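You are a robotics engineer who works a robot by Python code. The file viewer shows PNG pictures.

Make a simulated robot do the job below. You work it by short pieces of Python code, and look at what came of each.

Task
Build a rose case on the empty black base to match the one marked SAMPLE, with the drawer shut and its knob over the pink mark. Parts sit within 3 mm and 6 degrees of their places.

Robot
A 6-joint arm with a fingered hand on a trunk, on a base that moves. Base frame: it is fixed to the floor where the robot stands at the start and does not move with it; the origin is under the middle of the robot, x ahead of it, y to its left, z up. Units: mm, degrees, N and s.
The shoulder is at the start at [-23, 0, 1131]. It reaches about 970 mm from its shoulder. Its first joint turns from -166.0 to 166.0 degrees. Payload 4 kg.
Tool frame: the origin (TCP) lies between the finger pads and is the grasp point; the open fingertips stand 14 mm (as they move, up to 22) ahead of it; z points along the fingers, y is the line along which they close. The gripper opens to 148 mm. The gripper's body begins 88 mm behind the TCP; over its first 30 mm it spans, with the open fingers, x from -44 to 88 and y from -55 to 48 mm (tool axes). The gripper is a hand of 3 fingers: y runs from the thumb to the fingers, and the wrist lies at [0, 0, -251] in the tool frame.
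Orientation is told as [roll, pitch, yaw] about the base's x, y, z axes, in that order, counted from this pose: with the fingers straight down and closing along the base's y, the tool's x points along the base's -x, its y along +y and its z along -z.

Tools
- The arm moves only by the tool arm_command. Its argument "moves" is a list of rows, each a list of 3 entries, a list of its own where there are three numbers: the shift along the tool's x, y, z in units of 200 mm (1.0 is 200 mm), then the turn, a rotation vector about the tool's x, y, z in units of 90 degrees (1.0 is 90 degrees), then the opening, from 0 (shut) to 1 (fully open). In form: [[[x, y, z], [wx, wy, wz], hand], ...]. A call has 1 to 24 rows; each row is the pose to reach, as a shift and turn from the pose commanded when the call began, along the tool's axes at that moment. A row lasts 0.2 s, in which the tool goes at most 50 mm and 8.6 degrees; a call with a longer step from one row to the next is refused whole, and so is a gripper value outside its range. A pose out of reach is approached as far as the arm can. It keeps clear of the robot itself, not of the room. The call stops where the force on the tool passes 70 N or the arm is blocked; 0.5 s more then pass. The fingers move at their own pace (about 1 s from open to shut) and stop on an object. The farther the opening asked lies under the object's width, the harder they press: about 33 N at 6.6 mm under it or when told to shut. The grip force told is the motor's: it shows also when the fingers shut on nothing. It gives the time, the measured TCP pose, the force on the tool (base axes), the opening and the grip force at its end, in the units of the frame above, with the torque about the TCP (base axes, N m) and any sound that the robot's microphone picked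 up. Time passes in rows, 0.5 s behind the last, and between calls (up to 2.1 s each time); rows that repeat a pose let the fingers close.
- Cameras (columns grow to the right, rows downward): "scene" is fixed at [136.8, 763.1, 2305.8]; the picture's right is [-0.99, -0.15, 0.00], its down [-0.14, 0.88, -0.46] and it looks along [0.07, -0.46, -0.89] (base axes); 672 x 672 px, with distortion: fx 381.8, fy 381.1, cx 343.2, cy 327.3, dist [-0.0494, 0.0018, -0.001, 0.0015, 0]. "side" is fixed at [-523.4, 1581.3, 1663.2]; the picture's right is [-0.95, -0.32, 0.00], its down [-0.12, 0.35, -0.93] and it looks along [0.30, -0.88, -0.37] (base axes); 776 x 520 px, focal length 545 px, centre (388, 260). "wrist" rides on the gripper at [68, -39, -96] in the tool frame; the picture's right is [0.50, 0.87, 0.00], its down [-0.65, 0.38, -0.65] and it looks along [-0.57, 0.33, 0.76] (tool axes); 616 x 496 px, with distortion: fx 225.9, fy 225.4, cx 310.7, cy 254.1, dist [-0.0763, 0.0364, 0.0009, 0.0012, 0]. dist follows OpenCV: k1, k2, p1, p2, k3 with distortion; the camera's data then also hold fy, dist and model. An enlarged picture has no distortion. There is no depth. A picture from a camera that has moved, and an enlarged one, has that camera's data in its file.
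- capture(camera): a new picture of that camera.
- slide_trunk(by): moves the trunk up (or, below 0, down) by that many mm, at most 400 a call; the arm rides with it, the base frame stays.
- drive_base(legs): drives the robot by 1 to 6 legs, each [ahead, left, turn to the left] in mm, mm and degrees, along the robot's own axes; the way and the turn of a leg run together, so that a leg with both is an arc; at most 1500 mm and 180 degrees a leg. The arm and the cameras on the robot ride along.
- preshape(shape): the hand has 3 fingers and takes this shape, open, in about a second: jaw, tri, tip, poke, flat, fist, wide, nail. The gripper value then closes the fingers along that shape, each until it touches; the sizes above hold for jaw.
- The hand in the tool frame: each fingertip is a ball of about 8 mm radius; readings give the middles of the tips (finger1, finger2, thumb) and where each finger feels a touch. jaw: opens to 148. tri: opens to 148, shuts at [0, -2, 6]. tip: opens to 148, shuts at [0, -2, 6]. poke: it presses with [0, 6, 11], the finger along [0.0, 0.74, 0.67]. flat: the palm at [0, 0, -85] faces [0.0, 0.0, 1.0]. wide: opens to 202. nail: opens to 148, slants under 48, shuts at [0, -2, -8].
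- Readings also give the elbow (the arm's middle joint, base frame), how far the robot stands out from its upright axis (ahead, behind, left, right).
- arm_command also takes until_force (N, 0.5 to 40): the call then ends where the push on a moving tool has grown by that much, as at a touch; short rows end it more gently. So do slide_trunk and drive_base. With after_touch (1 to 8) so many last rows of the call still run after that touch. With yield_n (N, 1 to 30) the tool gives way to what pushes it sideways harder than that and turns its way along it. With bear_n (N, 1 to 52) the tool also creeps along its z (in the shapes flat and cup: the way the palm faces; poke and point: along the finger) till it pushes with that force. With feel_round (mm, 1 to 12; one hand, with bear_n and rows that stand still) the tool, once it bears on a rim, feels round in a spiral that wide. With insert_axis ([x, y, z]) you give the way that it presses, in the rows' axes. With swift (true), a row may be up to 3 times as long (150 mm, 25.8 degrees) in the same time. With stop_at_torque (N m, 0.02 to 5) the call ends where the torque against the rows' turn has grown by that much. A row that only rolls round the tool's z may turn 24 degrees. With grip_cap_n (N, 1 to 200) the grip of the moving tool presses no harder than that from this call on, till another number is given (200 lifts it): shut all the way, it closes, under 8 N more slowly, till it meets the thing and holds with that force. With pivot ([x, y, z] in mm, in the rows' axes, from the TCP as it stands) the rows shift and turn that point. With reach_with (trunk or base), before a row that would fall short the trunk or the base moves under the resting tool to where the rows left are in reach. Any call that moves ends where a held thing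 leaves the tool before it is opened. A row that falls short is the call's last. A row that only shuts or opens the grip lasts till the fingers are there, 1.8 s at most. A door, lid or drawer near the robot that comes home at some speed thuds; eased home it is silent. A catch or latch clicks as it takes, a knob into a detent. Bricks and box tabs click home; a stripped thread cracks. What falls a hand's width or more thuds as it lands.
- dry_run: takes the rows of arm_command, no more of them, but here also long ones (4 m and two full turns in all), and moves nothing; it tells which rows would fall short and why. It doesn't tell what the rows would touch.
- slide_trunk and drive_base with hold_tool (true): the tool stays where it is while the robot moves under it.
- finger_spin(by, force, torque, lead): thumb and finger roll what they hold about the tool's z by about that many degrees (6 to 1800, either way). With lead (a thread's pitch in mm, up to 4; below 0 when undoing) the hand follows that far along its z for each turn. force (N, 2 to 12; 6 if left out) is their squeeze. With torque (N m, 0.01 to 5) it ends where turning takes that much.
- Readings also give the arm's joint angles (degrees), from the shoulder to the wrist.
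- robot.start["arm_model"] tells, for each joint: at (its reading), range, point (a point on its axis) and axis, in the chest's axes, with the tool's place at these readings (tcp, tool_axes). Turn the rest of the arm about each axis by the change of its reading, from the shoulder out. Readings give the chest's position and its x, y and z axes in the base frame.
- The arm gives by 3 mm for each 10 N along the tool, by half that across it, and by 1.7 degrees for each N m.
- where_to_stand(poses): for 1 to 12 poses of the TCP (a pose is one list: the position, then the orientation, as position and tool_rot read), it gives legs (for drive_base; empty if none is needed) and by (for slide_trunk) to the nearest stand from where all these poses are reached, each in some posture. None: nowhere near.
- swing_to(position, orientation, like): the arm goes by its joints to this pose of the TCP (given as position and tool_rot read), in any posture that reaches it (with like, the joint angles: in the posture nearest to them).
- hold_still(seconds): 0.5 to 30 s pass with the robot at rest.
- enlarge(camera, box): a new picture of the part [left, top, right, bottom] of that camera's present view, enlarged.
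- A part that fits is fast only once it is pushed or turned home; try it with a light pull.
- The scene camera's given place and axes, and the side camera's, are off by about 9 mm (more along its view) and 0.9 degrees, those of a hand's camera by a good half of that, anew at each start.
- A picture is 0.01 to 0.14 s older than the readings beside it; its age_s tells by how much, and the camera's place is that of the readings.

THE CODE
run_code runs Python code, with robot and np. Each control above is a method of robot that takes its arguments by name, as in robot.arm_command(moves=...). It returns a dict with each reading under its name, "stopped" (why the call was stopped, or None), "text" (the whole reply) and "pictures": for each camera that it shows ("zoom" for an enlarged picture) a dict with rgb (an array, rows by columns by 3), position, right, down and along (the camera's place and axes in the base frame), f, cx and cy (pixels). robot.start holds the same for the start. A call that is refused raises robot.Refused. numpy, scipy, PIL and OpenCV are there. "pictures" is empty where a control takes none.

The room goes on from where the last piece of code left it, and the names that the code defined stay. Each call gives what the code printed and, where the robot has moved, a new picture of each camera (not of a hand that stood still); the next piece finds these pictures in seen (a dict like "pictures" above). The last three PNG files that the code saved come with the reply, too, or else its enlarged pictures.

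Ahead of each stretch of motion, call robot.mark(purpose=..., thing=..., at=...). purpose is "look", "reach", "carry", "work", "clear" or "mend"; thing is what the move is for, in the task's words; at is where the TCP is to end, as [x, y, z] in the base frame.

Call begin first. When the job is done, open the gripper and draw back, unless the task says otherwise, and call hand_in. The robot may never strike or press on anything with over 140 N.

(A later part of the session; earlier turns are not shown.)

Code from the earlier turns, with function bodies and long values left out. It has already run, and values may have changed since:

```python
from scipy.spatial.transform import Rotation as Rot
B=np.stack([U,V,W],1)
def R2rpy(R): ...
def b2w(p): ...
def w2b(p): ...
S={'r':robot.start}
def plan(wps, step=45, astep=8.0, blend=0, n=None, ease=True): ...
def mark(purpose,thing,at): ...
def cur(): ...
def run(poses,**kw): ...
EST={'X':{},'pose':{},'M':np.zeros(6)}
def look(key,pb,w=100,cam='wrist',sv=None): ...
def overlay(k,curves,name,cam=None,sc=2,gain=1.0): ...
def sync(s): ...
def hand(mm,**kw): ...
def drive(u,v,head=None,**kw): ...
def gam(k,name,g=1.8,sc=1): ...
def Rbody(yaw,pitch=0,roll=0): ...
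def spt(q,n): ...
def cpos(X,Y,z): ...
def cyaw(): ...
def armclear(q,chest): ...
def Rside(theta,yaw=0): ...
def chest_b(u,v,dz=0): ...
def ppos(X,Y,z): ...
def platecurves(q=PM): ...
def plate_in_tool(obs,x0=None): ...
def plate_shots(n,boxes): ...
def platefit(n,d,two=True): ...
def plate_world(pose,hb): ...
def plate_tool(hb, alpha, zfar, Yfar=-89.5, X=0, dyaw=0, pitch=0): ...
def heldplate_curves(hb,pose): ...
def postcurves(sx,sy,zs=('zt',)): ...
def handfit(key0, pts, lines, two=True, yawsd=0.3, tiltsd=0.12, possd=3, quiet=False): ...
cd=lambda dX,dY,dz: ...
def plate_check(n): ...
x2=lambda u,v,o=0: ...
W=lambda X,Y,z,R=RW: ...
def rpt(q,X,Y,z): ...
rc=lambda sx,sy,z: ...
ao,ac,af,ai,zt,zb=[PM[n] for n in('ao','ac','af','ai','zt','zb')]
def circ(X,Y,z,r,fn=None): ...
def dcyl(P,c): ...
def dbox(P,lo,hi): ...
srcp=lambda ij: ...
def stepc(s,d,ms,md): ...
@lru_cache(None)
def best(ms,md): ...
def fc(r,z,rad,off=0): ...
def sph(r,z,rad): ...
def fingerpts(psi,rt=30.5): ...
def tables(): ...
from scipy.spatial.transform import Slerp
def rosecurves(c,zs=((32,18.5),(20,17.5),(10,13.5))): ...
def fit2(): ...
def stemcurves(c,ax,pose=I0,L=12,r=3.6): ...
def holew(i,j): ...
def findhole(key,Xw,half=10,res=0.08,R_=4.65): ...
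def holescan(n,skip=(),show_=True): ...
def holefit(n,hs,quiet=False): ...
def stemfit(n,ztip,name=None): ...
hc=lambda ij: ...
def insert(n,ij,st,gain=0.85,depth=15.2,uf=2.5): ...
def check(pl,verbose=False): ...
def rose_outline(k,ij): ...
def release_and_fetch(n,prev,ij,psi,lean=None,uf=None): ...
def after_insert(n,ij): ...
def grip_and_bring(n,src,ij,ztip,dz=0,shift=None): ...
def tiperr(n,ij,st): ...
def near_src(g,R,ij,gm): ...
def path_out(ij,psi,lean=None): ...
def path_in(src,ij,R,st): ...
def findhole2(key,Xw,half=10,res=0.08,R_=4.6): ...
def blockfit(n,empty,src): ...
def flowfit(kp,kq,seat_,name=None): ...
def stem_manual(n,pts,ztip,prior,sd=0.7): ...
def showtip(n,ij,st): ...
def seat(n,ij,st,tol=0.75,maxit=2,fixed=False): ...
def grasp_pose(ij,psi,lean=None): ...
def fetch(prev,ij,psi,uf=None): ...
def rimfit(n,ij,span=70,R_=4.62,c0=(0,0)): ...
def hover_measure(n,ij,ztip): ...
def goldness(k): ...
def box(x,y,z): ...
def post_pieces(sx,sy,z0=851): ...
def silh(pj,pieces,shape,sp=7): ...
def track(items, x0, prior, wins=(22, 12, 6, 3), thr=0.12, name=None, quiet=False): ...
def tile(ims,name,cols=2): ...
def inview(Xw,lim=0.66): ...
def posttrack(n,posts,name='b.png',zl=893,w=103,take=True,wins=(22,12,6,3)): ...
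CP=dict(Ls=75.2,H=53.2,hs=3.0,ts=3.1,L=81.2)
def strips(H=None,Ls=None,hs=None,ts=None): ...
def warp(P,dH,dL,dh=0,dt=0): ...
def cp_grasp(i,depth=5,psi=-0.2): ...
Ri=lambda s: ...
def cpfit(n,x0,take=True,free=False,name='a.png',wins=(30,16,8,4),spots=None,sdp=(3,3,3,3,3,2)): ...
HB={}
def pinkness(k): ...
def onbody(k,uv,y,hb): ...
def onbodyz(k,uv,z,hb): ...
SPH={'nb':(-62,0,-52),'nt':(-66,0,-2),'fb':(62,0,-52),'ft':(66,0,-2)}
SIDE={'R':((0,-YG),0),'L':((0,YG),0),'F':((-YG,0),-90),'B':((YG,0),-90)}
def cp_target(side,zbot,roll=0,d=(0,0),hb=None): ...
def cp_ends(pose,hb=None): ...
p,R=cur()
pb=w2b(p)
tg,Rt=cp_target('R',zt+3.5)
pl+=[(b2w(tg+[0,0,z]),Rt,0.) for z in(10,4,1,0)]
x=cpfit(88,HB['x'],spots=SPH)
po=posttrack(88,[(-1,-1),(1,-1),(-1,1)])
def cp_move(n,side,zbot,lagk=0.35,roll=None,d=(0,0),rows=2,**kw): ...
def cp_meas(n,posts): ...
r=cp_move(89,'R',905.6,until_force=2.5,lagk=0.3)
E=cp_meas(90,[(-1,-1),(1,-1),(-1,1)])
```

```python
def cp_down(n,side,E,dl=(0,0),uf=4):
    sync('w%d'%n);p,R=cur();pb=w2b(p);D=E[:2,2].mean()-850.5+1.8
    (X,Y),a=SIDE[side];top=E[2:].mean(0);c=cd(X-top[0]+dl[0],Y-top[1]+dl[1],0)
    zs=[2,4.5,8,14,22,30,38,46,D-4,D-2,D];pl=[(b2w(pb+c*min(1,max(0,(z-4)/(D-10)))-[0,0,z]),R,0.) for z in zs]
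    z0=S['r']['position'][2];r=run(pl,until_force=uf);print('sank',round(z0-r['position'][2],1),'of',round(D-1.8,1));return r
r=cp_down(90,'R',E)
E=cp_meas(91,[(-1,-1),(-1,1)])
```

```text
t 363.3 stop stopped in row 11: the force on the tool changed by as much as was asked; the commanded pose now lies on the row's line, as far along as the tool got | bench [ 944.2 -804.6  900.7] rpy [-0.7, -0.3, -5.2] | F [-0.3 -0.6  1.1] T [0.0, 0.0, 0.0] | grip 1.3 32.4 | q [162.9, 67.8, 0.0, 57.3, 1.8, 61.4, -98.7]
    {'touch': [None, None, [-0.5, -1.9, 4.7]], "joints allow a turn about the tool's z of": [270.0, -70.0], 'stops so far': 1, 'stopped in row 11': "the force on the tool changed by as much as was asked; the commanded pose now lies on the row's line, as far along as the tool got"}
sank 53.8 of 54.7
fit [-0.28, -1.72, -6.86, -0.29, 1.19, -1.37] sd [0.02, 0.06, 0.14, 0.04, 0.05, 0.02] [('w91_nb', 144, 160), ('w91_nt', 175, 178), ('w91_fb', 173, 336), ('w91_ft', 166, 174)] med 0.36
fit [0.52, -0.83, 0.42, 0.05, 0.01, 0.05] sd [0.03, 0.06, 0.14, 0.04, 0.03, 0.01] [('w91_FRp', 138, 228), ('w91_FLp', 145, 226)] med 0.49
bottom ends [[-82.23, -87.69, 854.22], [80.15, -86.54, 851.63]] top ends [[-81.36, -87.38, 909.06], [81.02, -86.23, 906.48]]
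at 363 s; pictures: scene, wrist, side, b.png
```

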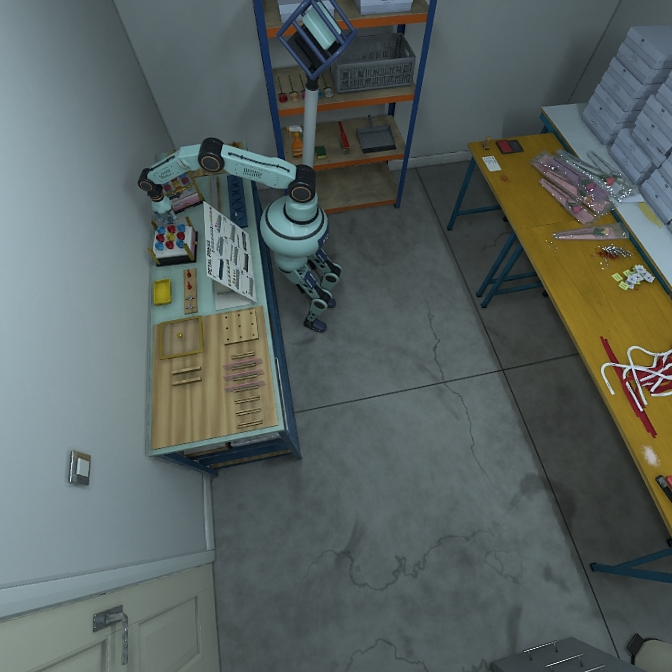

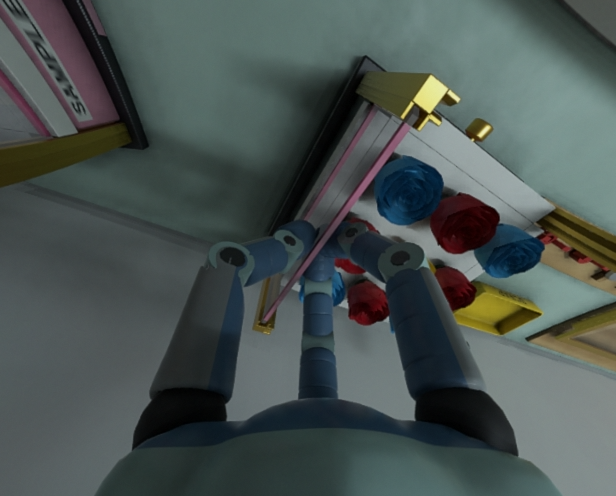

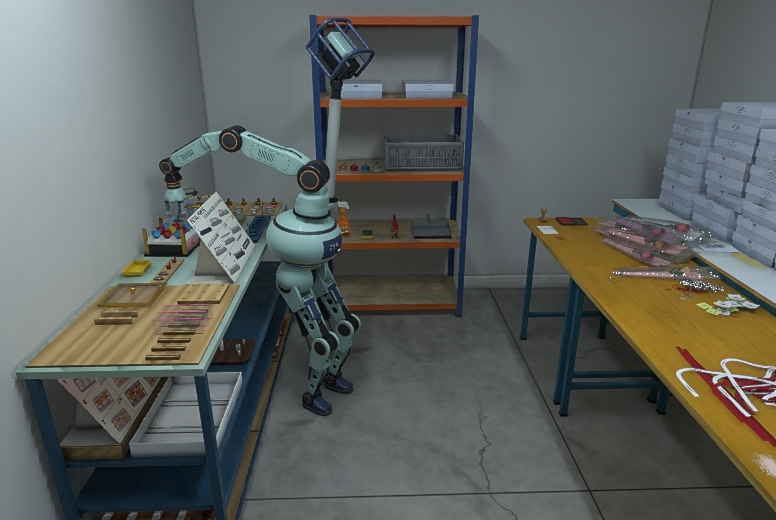

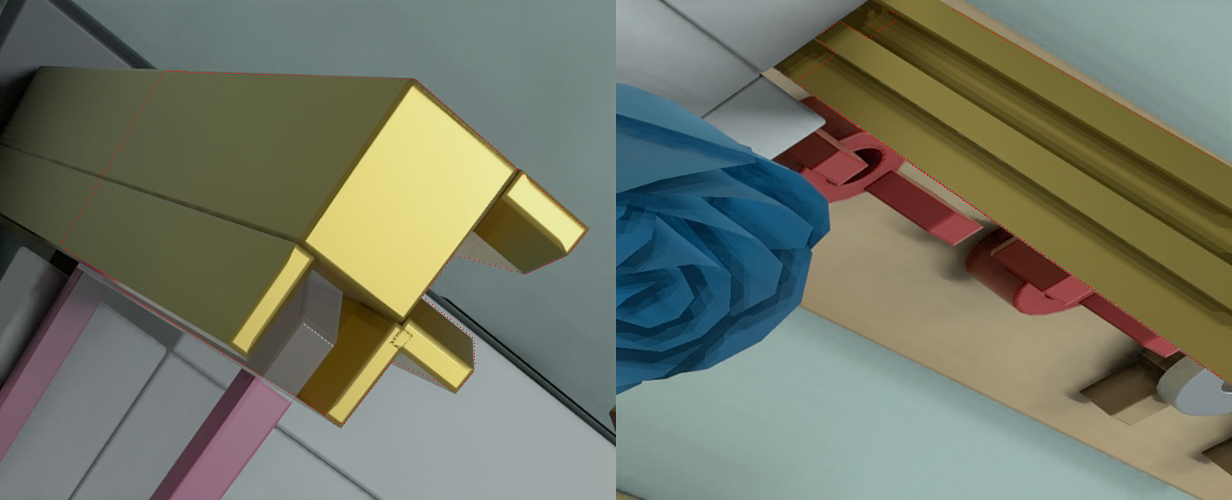

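```python
x=cpfit(91,[-0.27,-1.33,-5.64,-0.28,0.43,-0.88],take=False,spots=SPH,name='a.png',wins=(10,5,3))
look('d_r91',w2b(cpos(0,-86,880)),w=130,cam='side');look('s_r91',w2b(cpos(0,-40,880)),w=64,cam='scene');gam('s_r91','c.png',1.4,2)
```

```text
fit [-0.28, -1.72, -6.86, -0.29, 1.19, -1.37] sd [0.02, 0.06, 0.14, 0.04, 0.05, 0.02] [('w91_nb', 144, 160), ('w91_nt', 175, 178), ('w91_fb', 173, 336), ('w91_ft', 166, 174)] med 0.36
at 363 s; pictures: a.png, c.png
```

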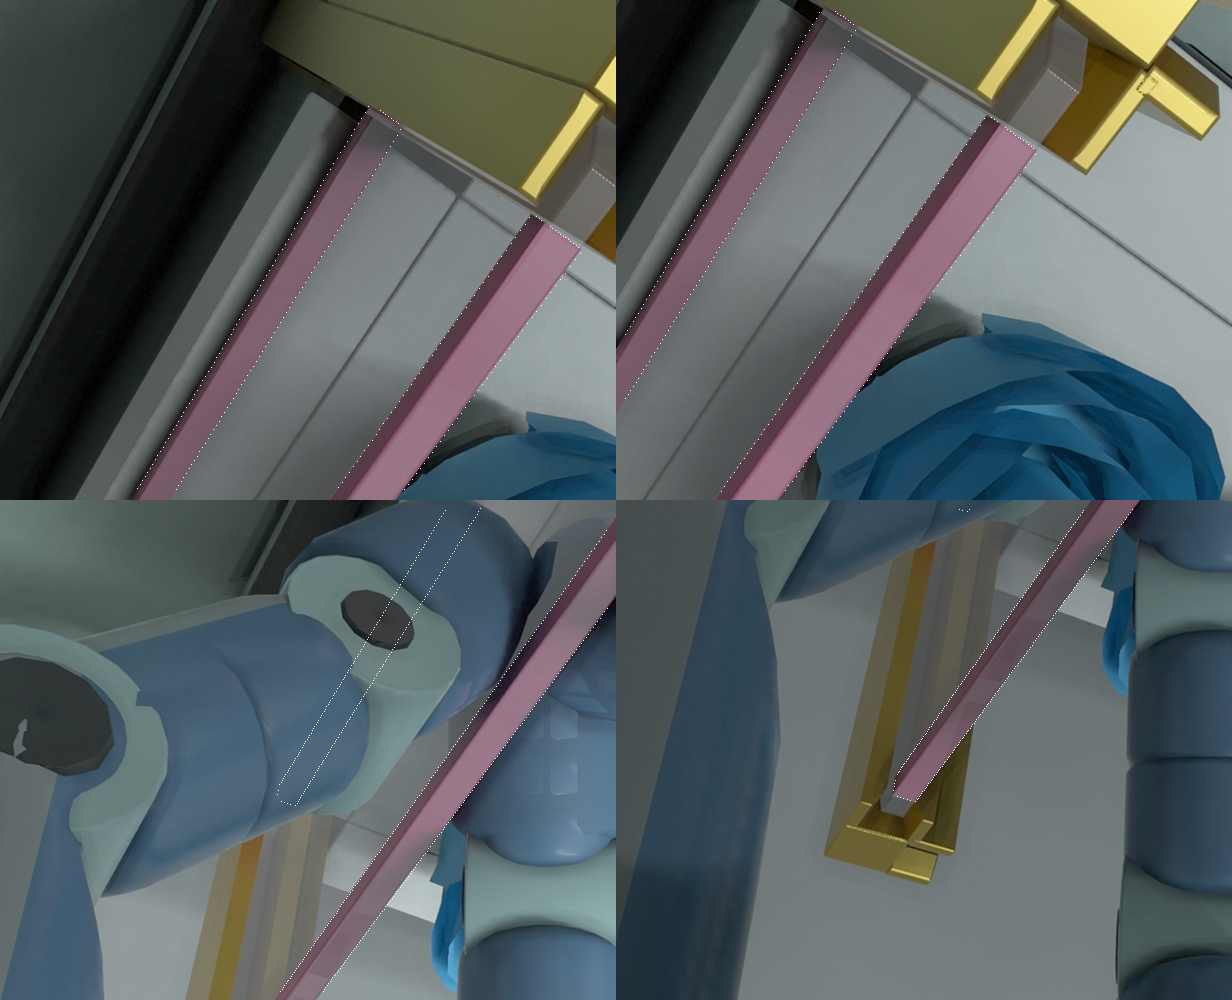

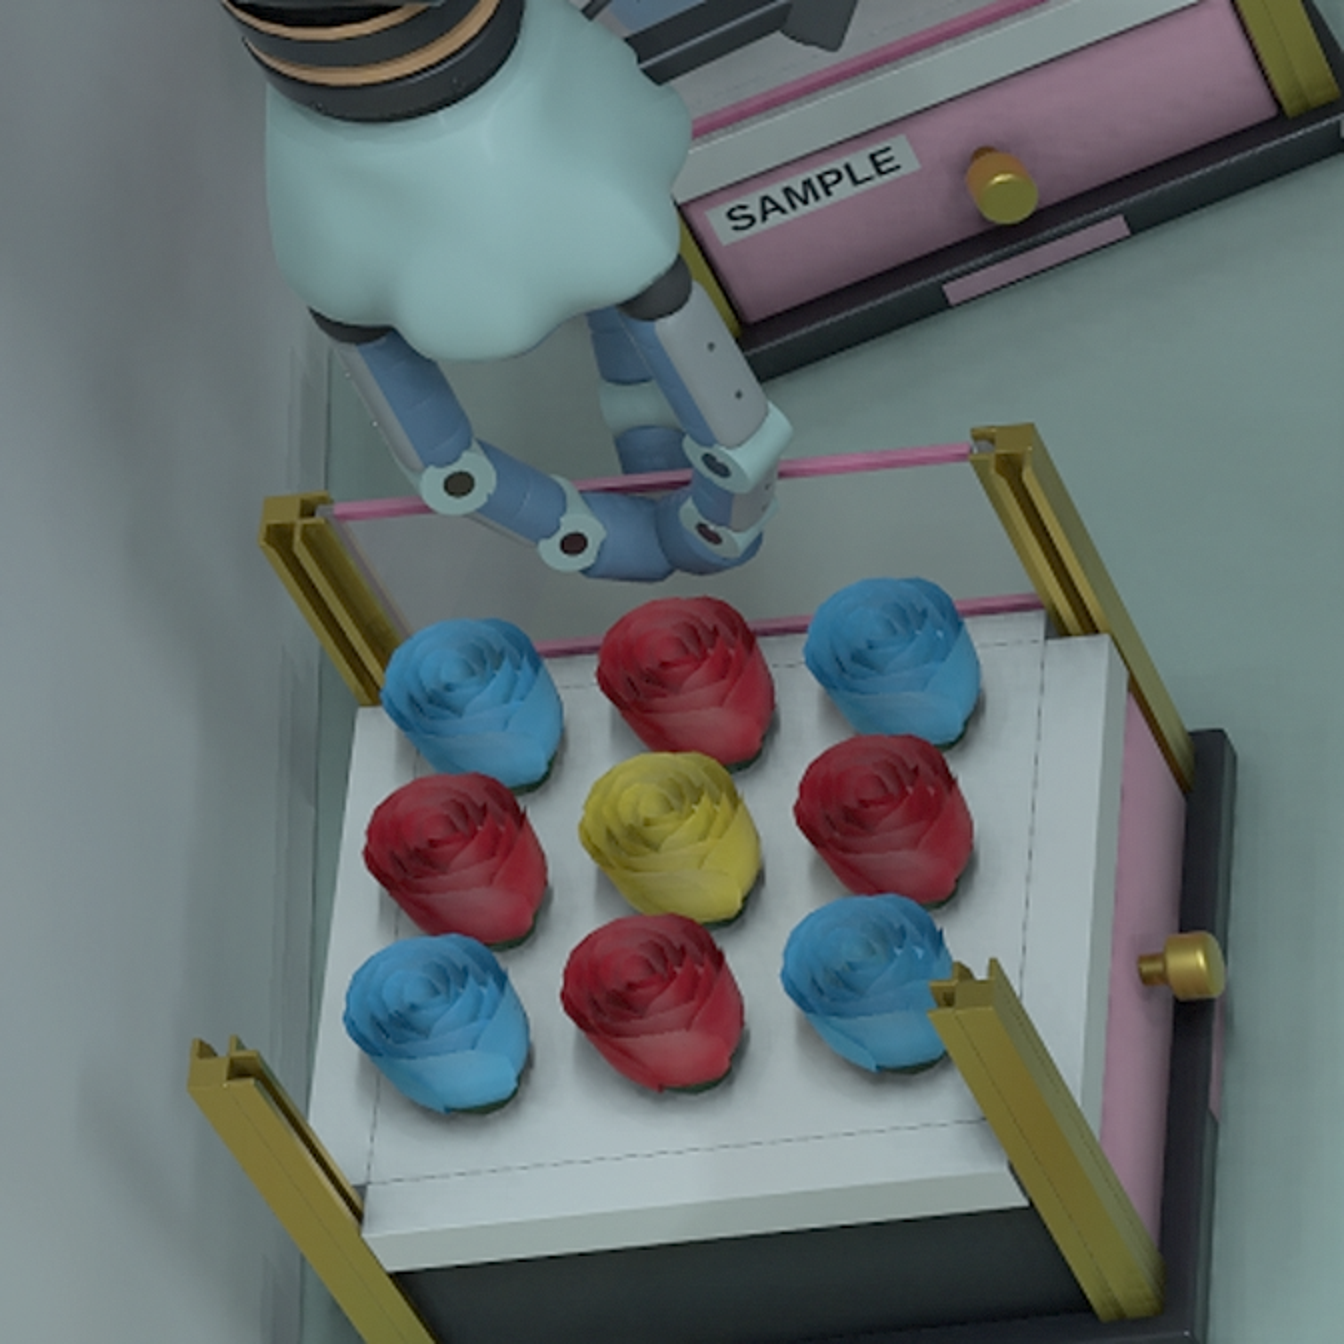

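```python
S['cmd']=EST['pose']['w91'];p,R=cur();mark('clear','clear panel',w2b(p)+[0,0,70]);r=hand(15)
E=cp_meas(92,[(-1,-1),(1,-1),(-1,1)]);x=cpfit(92,HB['x'],take=False,spots=SPH,name='a.png',wins=(5,3))
```

```text
t 364.2 stop None | bench [ 944.2 -804.7  900.4] rpy [-0.6, -0.3, -5.2] | F [-0.4  0.7  0.3] T [-0.04, -0.01, 0.02] | grip 15.2 0.0 | q [162.9, 67.9, 0.0, 57.2, 1.8, 61.4, -98.7]
    {'mean force': [-0.06, 0.18, 1.0], "joints allow a turn about the tool's z of": [270.0, -70.0], 'stops so far': 1}
   meas-cmd [-0.7  0.8 -0.5] [0.01, -0.01, -0.05]
fit [-0.31, -2.22, -7.26, -0.81, 1.18, -1.36] sd [0.02, 0.06, 0.14, 0.03, 0.06, 0.02] [('w92_nb', 141, 159), ('w92_nt', 161, 177), ('w92_fb', 219, 340), ('w92_ft', 161, 179)] med 0.36
fit [0.39, -0.24, -0.8, 0.01, -0.04, -0.02] sd [0.02, 0.04, 0.06, 0.07, 0.03, 0.01] [('w92_FRp', 82, 231), ('w92_BRp', 101, 158), ('w92_FLp', 138, 220)] med 0.62
bottom ends [[-82.38, -87.06, 853.03], [80.0, -86.12, 850.61]] top ends [[-81.56, -87.26, 907.88], [80.82, -86.32, 905.45]]
fit [-0.31, -2.22, -7.26, -0.81, 1.18, -1.36] sd [0.02, 0.06, 0.14, 0.03, 0.06, 0.02] [('w92_nb', 142, 159), ('w92_nt', 161, 177), ('w92_fb', 218, 341), ('w92_ft', 162, 178)] med 0.37
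at 364 s; pictures: scene, wrist, side, b.png, a.png
```

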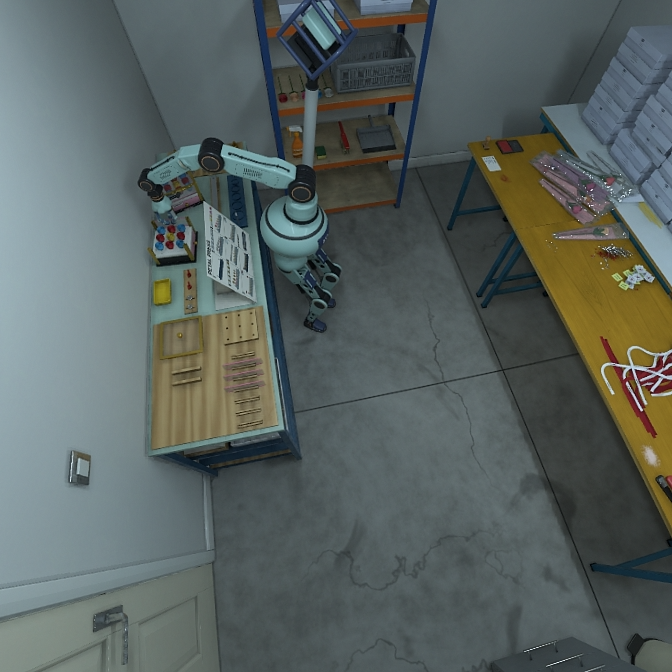

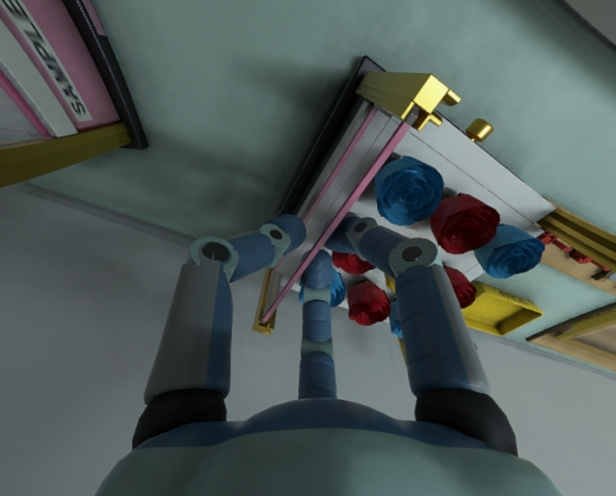

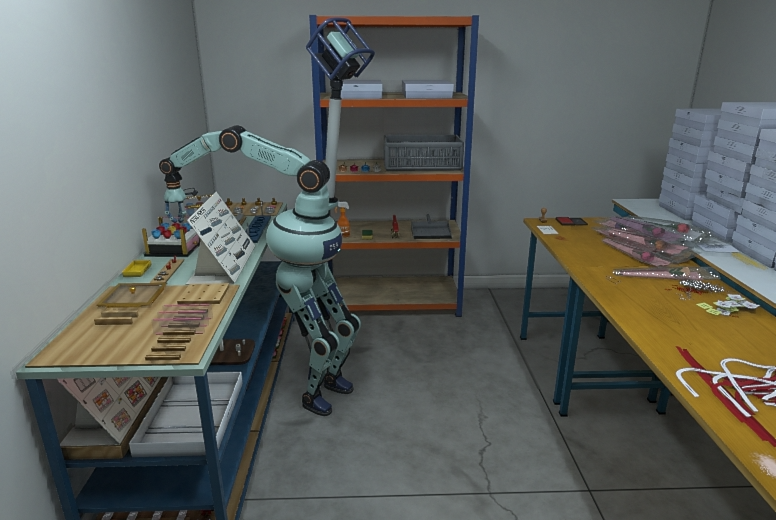

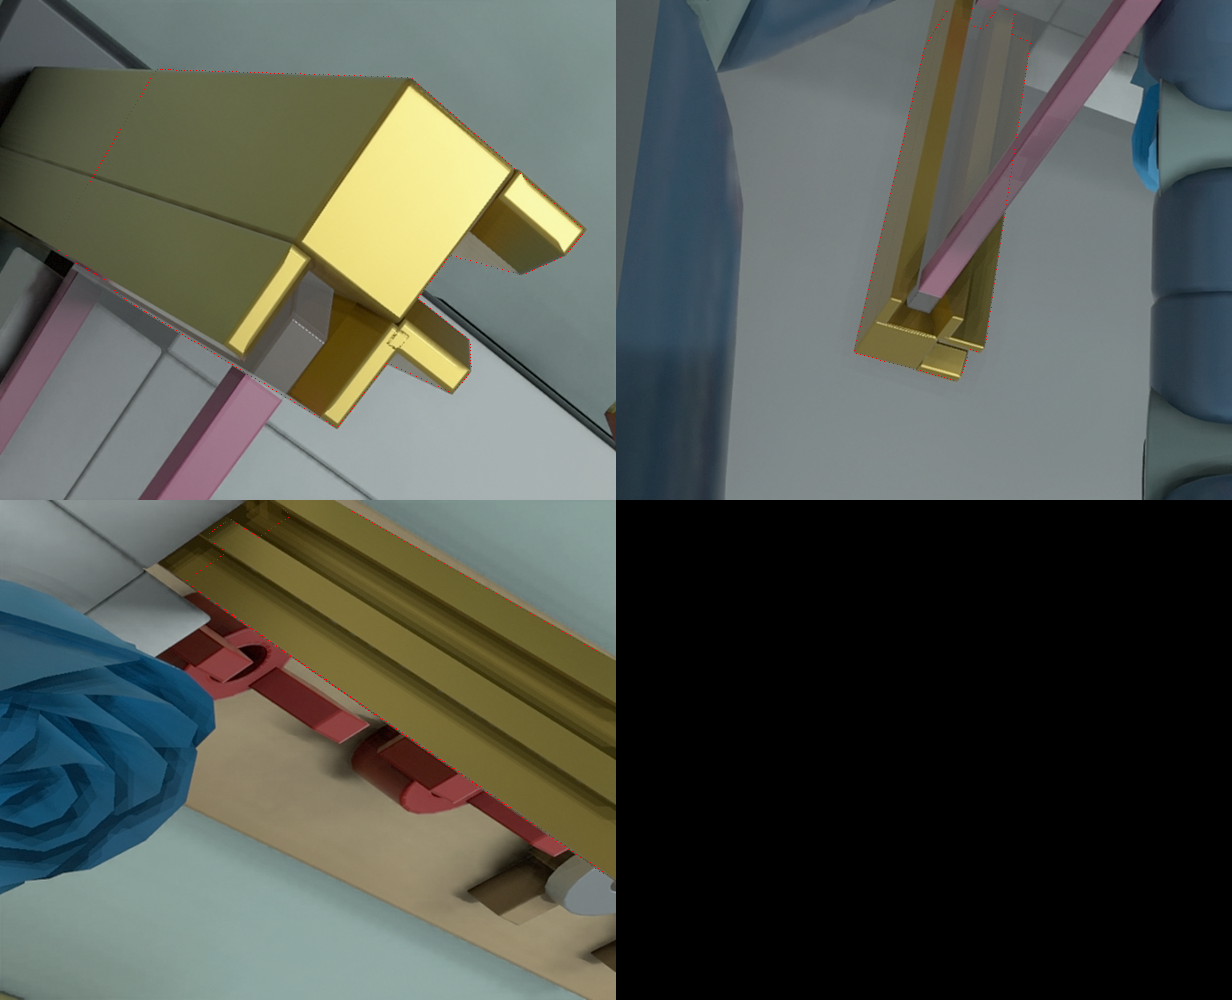

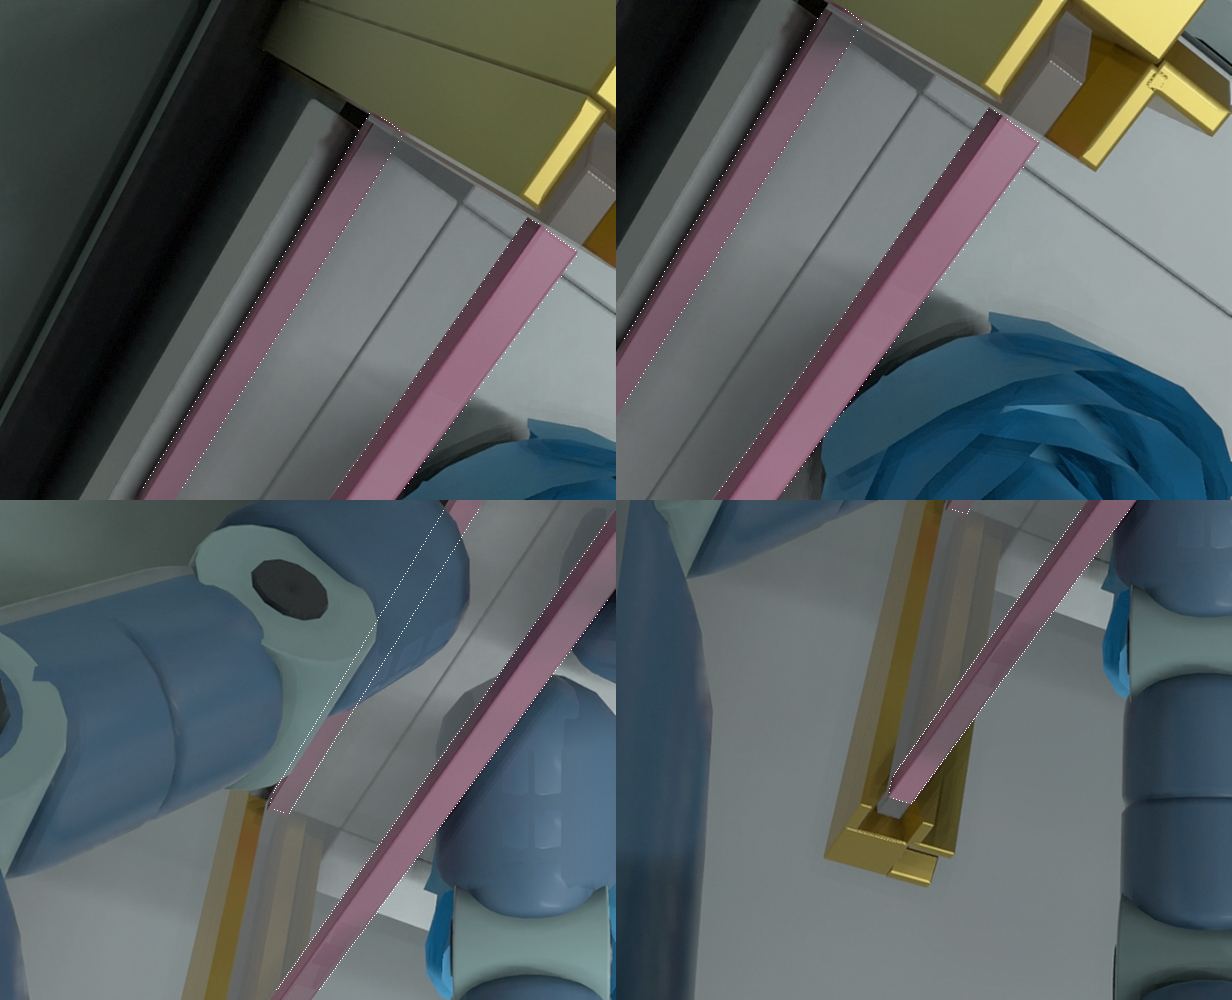

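```python
look('d_r92',w2b(cpos(0,-86,885)),w=72,cam='side');gam('d_r92','a.png',1.5,2)
def placed_curves(side,dz=0):
    (X,Y),a=SIDE[side];Rbd=Rbody(cyaw()+a);o=cpos(X,Y,850.5+dz+CP['H']);L=CP['Ls']
    return [o+np.array([(-L,y,z),(L,y,z)])@Rbd.T for y,z in((-1.55,0),(1.55,0),(1.55,-3),(-1.55,-3),(-1.55,-CP['H']),(1.55,-CP['H']+3))]
overlay('d_r92',placed_curves('R')+postcurves(-1,-1)+postcurves(1,-1),'b.png',gain=1.5)
overlay('w92_nb',placed_curves('R')+postcurves(-1,-1),'c.png',gain=1.5)
```

```text
at 364 s; pictures: a.png, b.png, c.png
```

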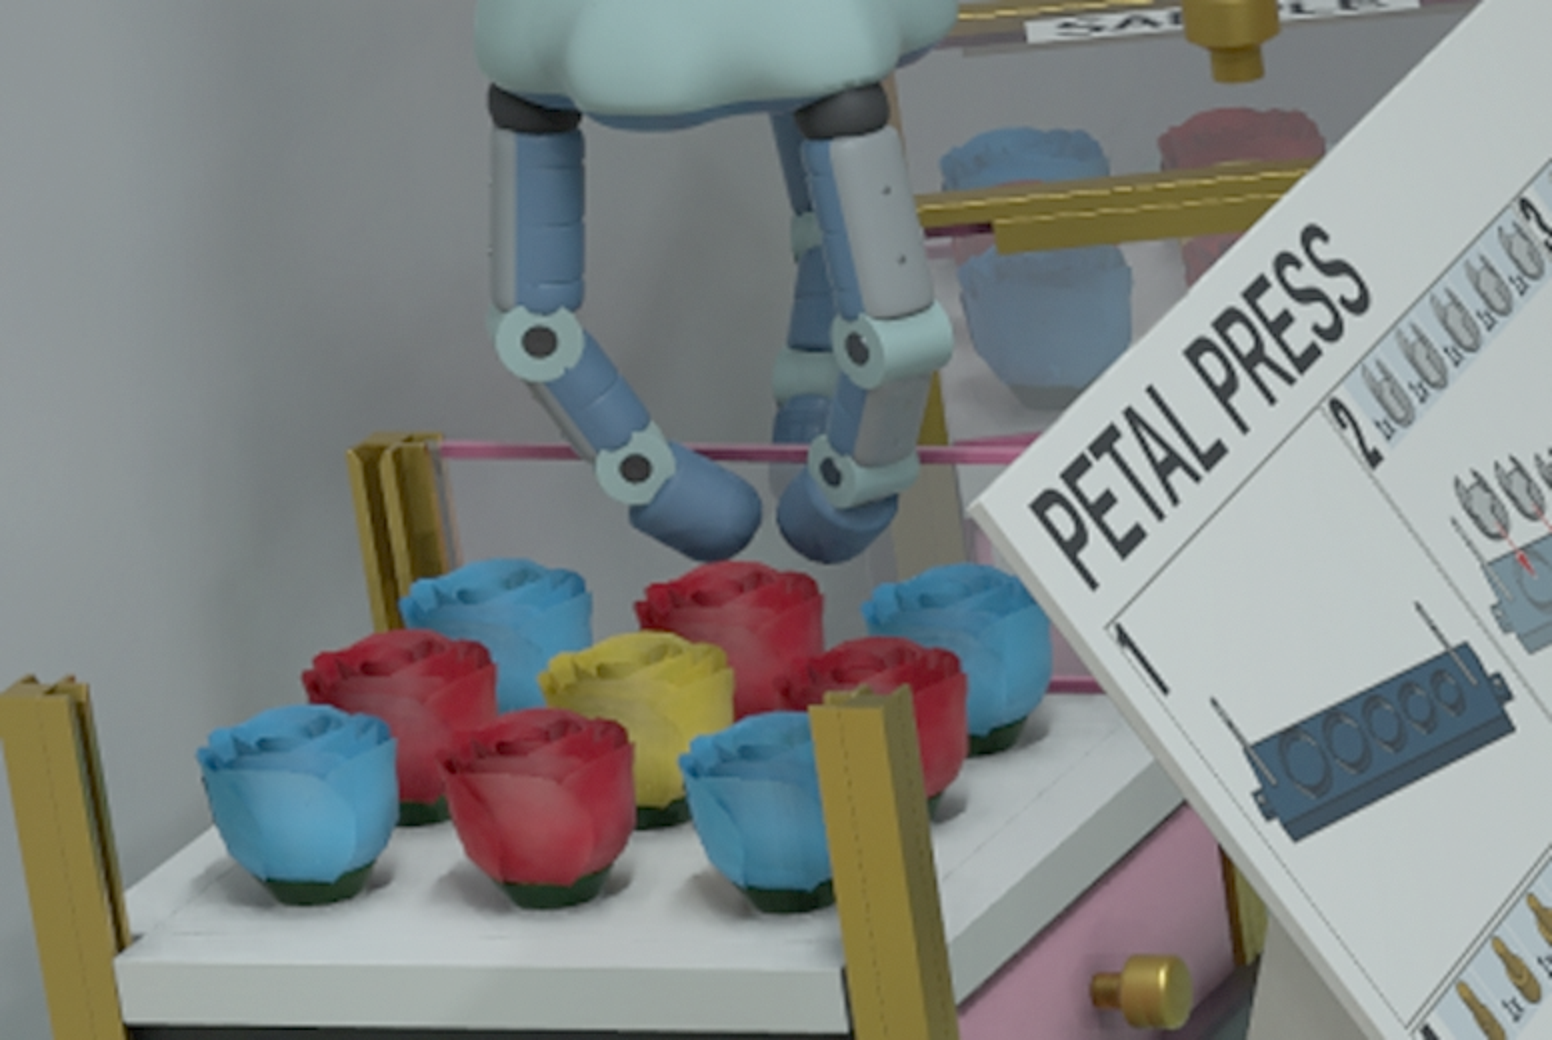

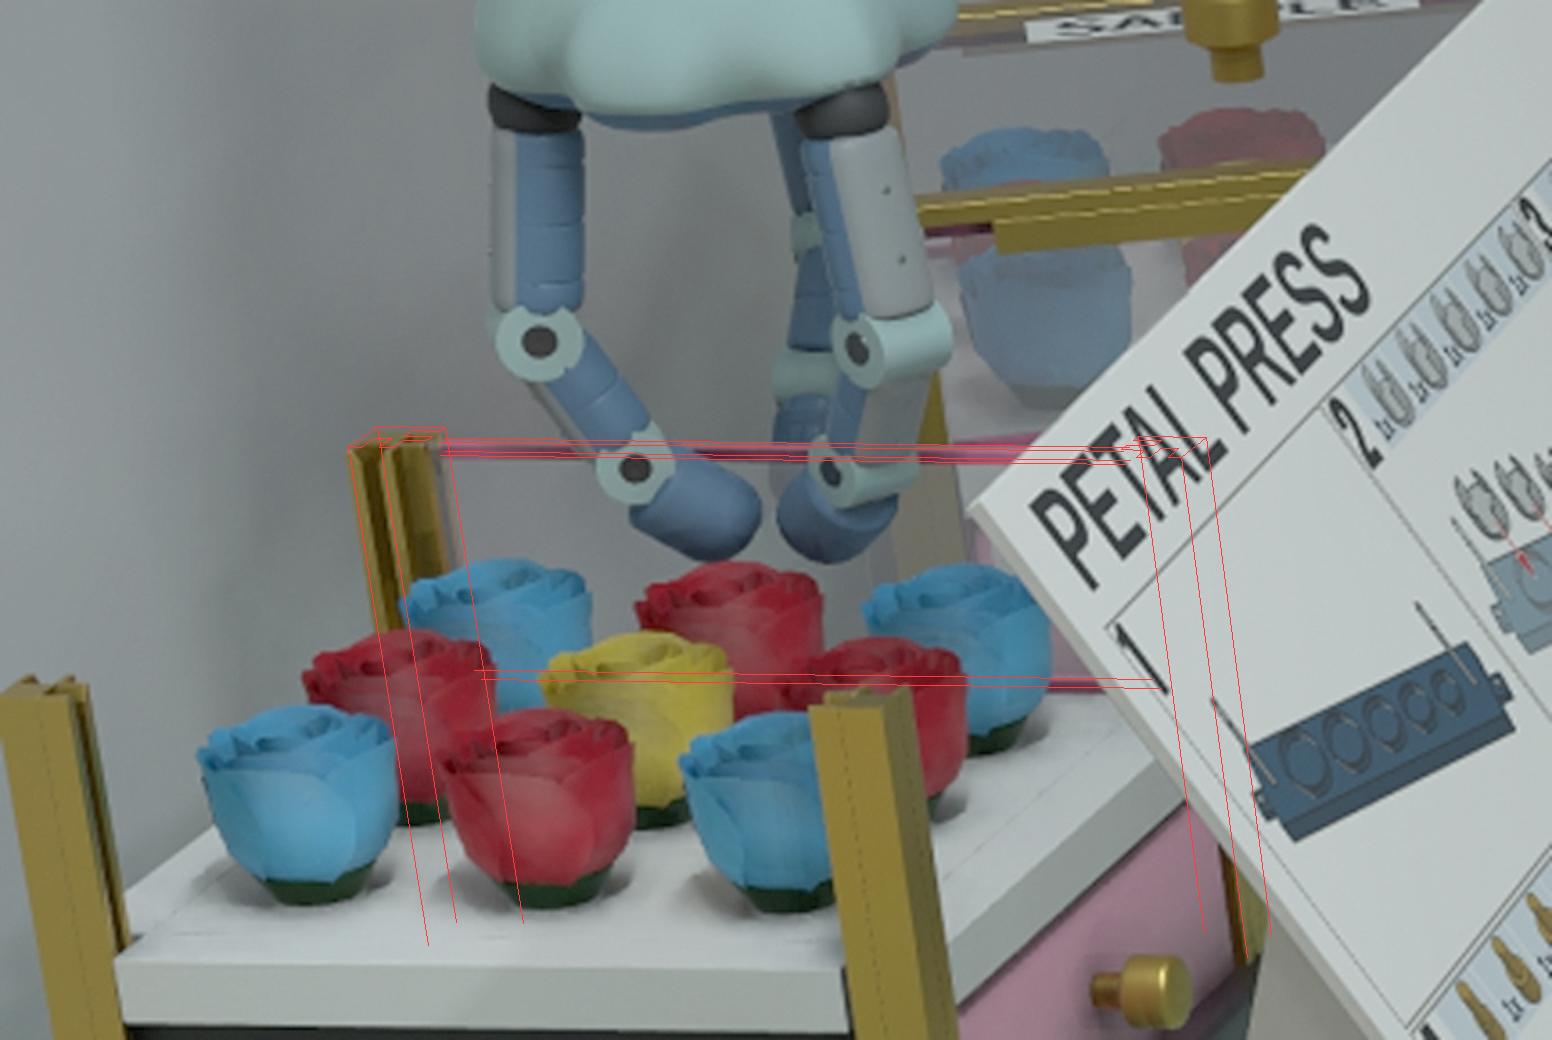

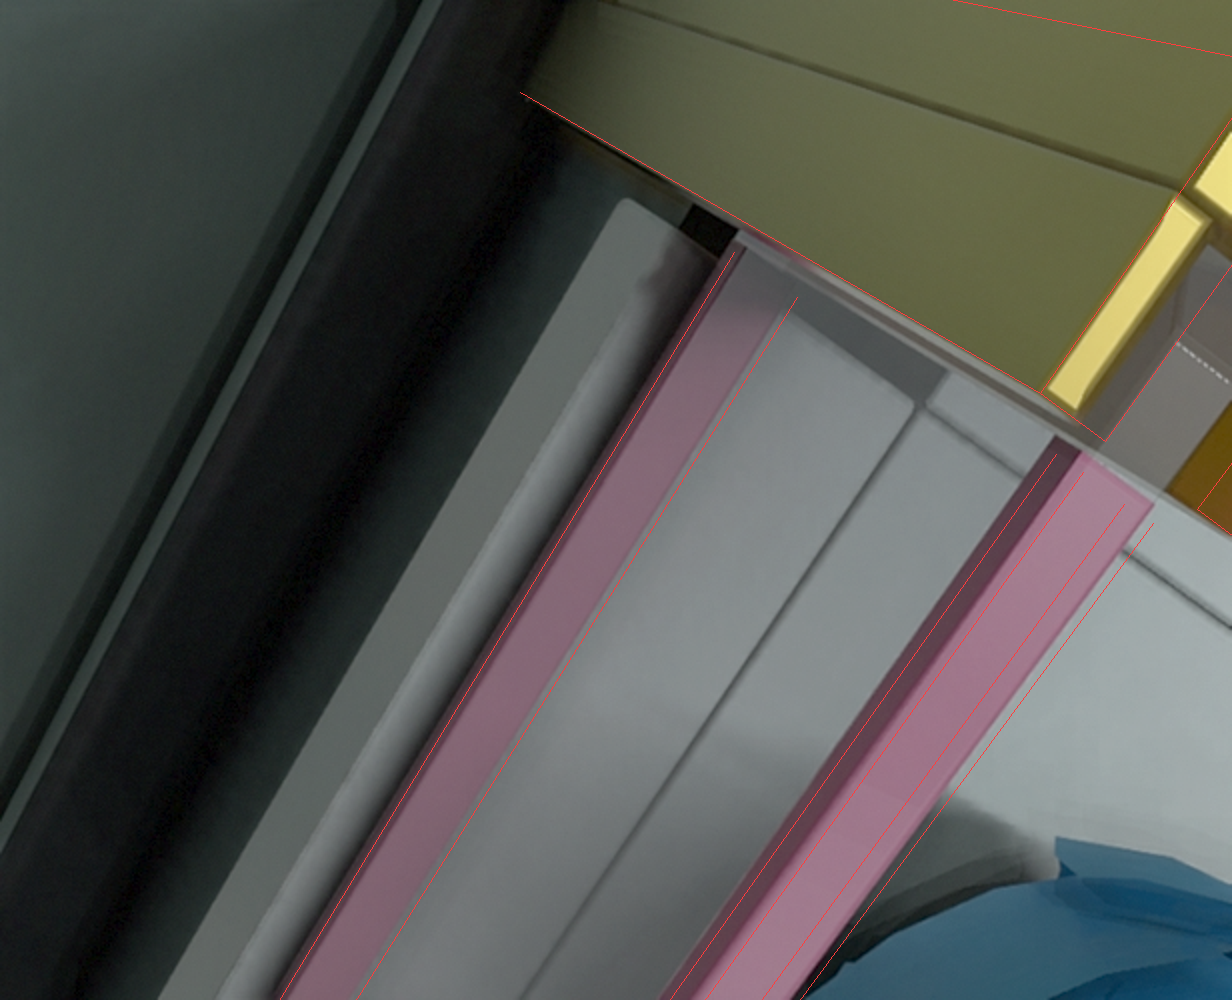

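```python
RK={i:np.array([676.2,-60.8+50*(i-1),843.4]) for i in(1,2,3,4)}
p,R=cur();pb=w2b(p)
r=run(plan([(pb+[0,0,40],R,None),(pb+[-4,25,68],R,22)],blend=10))
g,Rg=cp_grasp(2,depth=5);mark('reach','clear panel',g)
r=drive(274,-588)
def to_rack(g,Rg,way):
    p,R=cur();sl=Slerp([0,1],Rot.from_matrix([R,Rg]));Ri=lambda s:sl(s).as_matrix();m=len(way)
    pl=plan([(w,Ri(min(1,(i+1)/m)),22) for i,w in enumerate(way)]+[(g+[10,-10,70],Rg,22),(g+[0,0,38],Rg,22)],step=48,blend=16,ease=False)
    pl+=[(b2w(g+[0,0,z]),Rg,22/148) for z in(22,10,3,0)];check(pl);return pl
pl=to_rack(g,Rg,[(925,-430,966),(885,-262,958),(785,-135,935)])
```

```text
t 365.2 stop None | bench [ 939.2 -779.   967.3] rpy [-0.6, -0.4, -5.3] | F [ 0.4 -0.3  0.4] T [-0.01, -0.02, -0.02] | grip 23.0 0.1 | q [161.0, 61.1, 0.0, 59.0, 1.9, 66.3, -96.7]
    {"joints allow a turn about the tool's z of": [270.0, -70.0], 'stops so far': 1}
   meas-cmd [-1.8  1.5 -1.6] [0.0, -0.11, -0.15]
t 366.1 stop None | bench [ 944.  -723.8  967.1] rpy [-0.8, -0.3, -5.0] | F [-0.1  0.4 -0.5] T [-0.06, 0.0, 0.02] | grip 23.1 0.0 | q [161.0, 61.2, 0.0, 58.9, 1.9, 66.4, -96.7]
    {'stops so far': 1}
   stand (array([ 278.5, -588.1]), 170.4) shoulder [ 296.5 -596.9 1132.2]
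22 rows; min clearance {'fore': 158, 'elb': 196, 'up': 241, 'hand': 95, 'cam': 43, 'fing': 110} reach 702
at 366 s; pictures: scene, wrist, side
```

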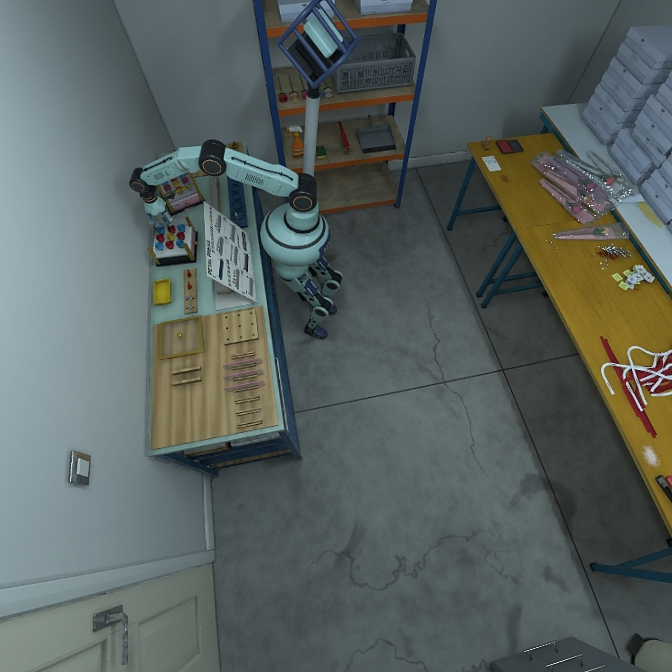

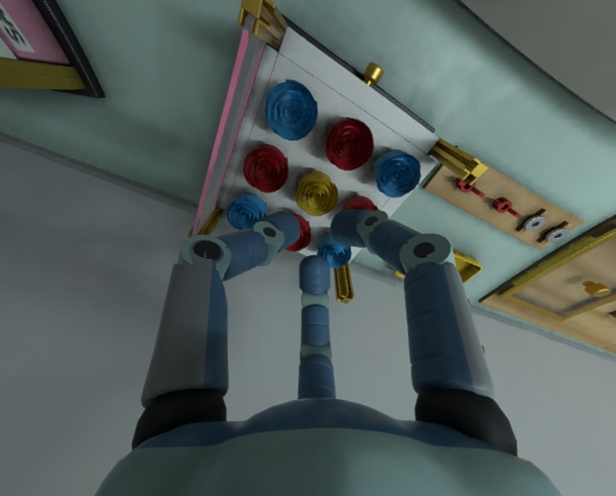

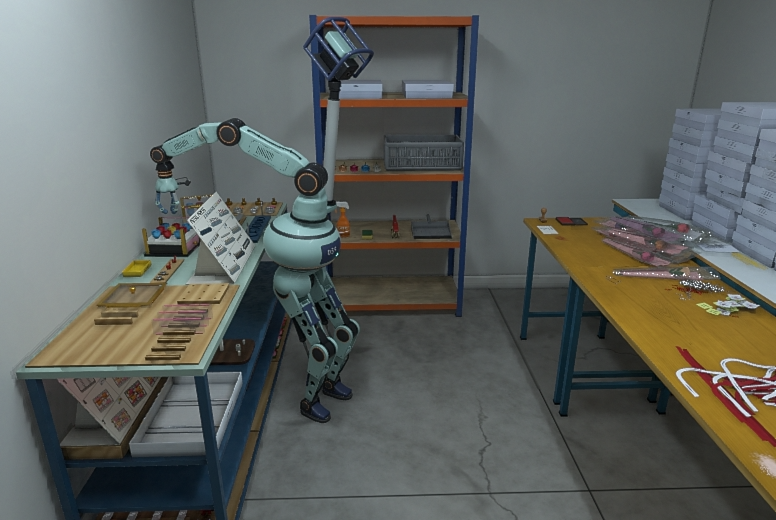

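```python
po=posttrack(93,[(-1,1),(1,1),(-1,-1)],name=None)
r=run(pl)
x=cpfit(94,[0,-2.2,-5,0,0,0],spots=SPH)
```

```text
fit [1.18, -2.41, 0.19, 0.03, -0.08, -0.1] sd [0.05, 0.14, 0.11, 0.08, 0.03, 0.01] [('w93_FLp', 119, 209), ('w93_BLp', 90, 114), ('w93_FRp', 70, 140)] med 0.58
t 370.8 stop None | bench [679.7 -10.6 840.1] rpy [0.2, -0.1, -0.1] | F [ 0.8 -0.3 -0.2] T [-0.02, -0.02, 0.02] | grip 23.4 0.1 | q [92.6, 74.5, 0.0, 39.9, 8.0, 65.8, -35.7]
    {"joints allow a turn about the tool's z of": [200.0, -130.0], 'stops so far': 1}
   meas-cmd [ 3.5 -2.   1.7] [0.2, -0.1, 0.1]
fit [0.01, -0.07, -2.52, 0.25, 0.08, -0.09] sd [3.0, 0.23, 0.54, 0.09, 0.19, 0.08] [('w94_nb', 114, 163), ('w94_nt', 143, 188), ('w94_fb', 220, 328), ('w94_ft', 134, 162)] med 0.21
at 371 s; pictures: scene, wrist, side, a.png
```

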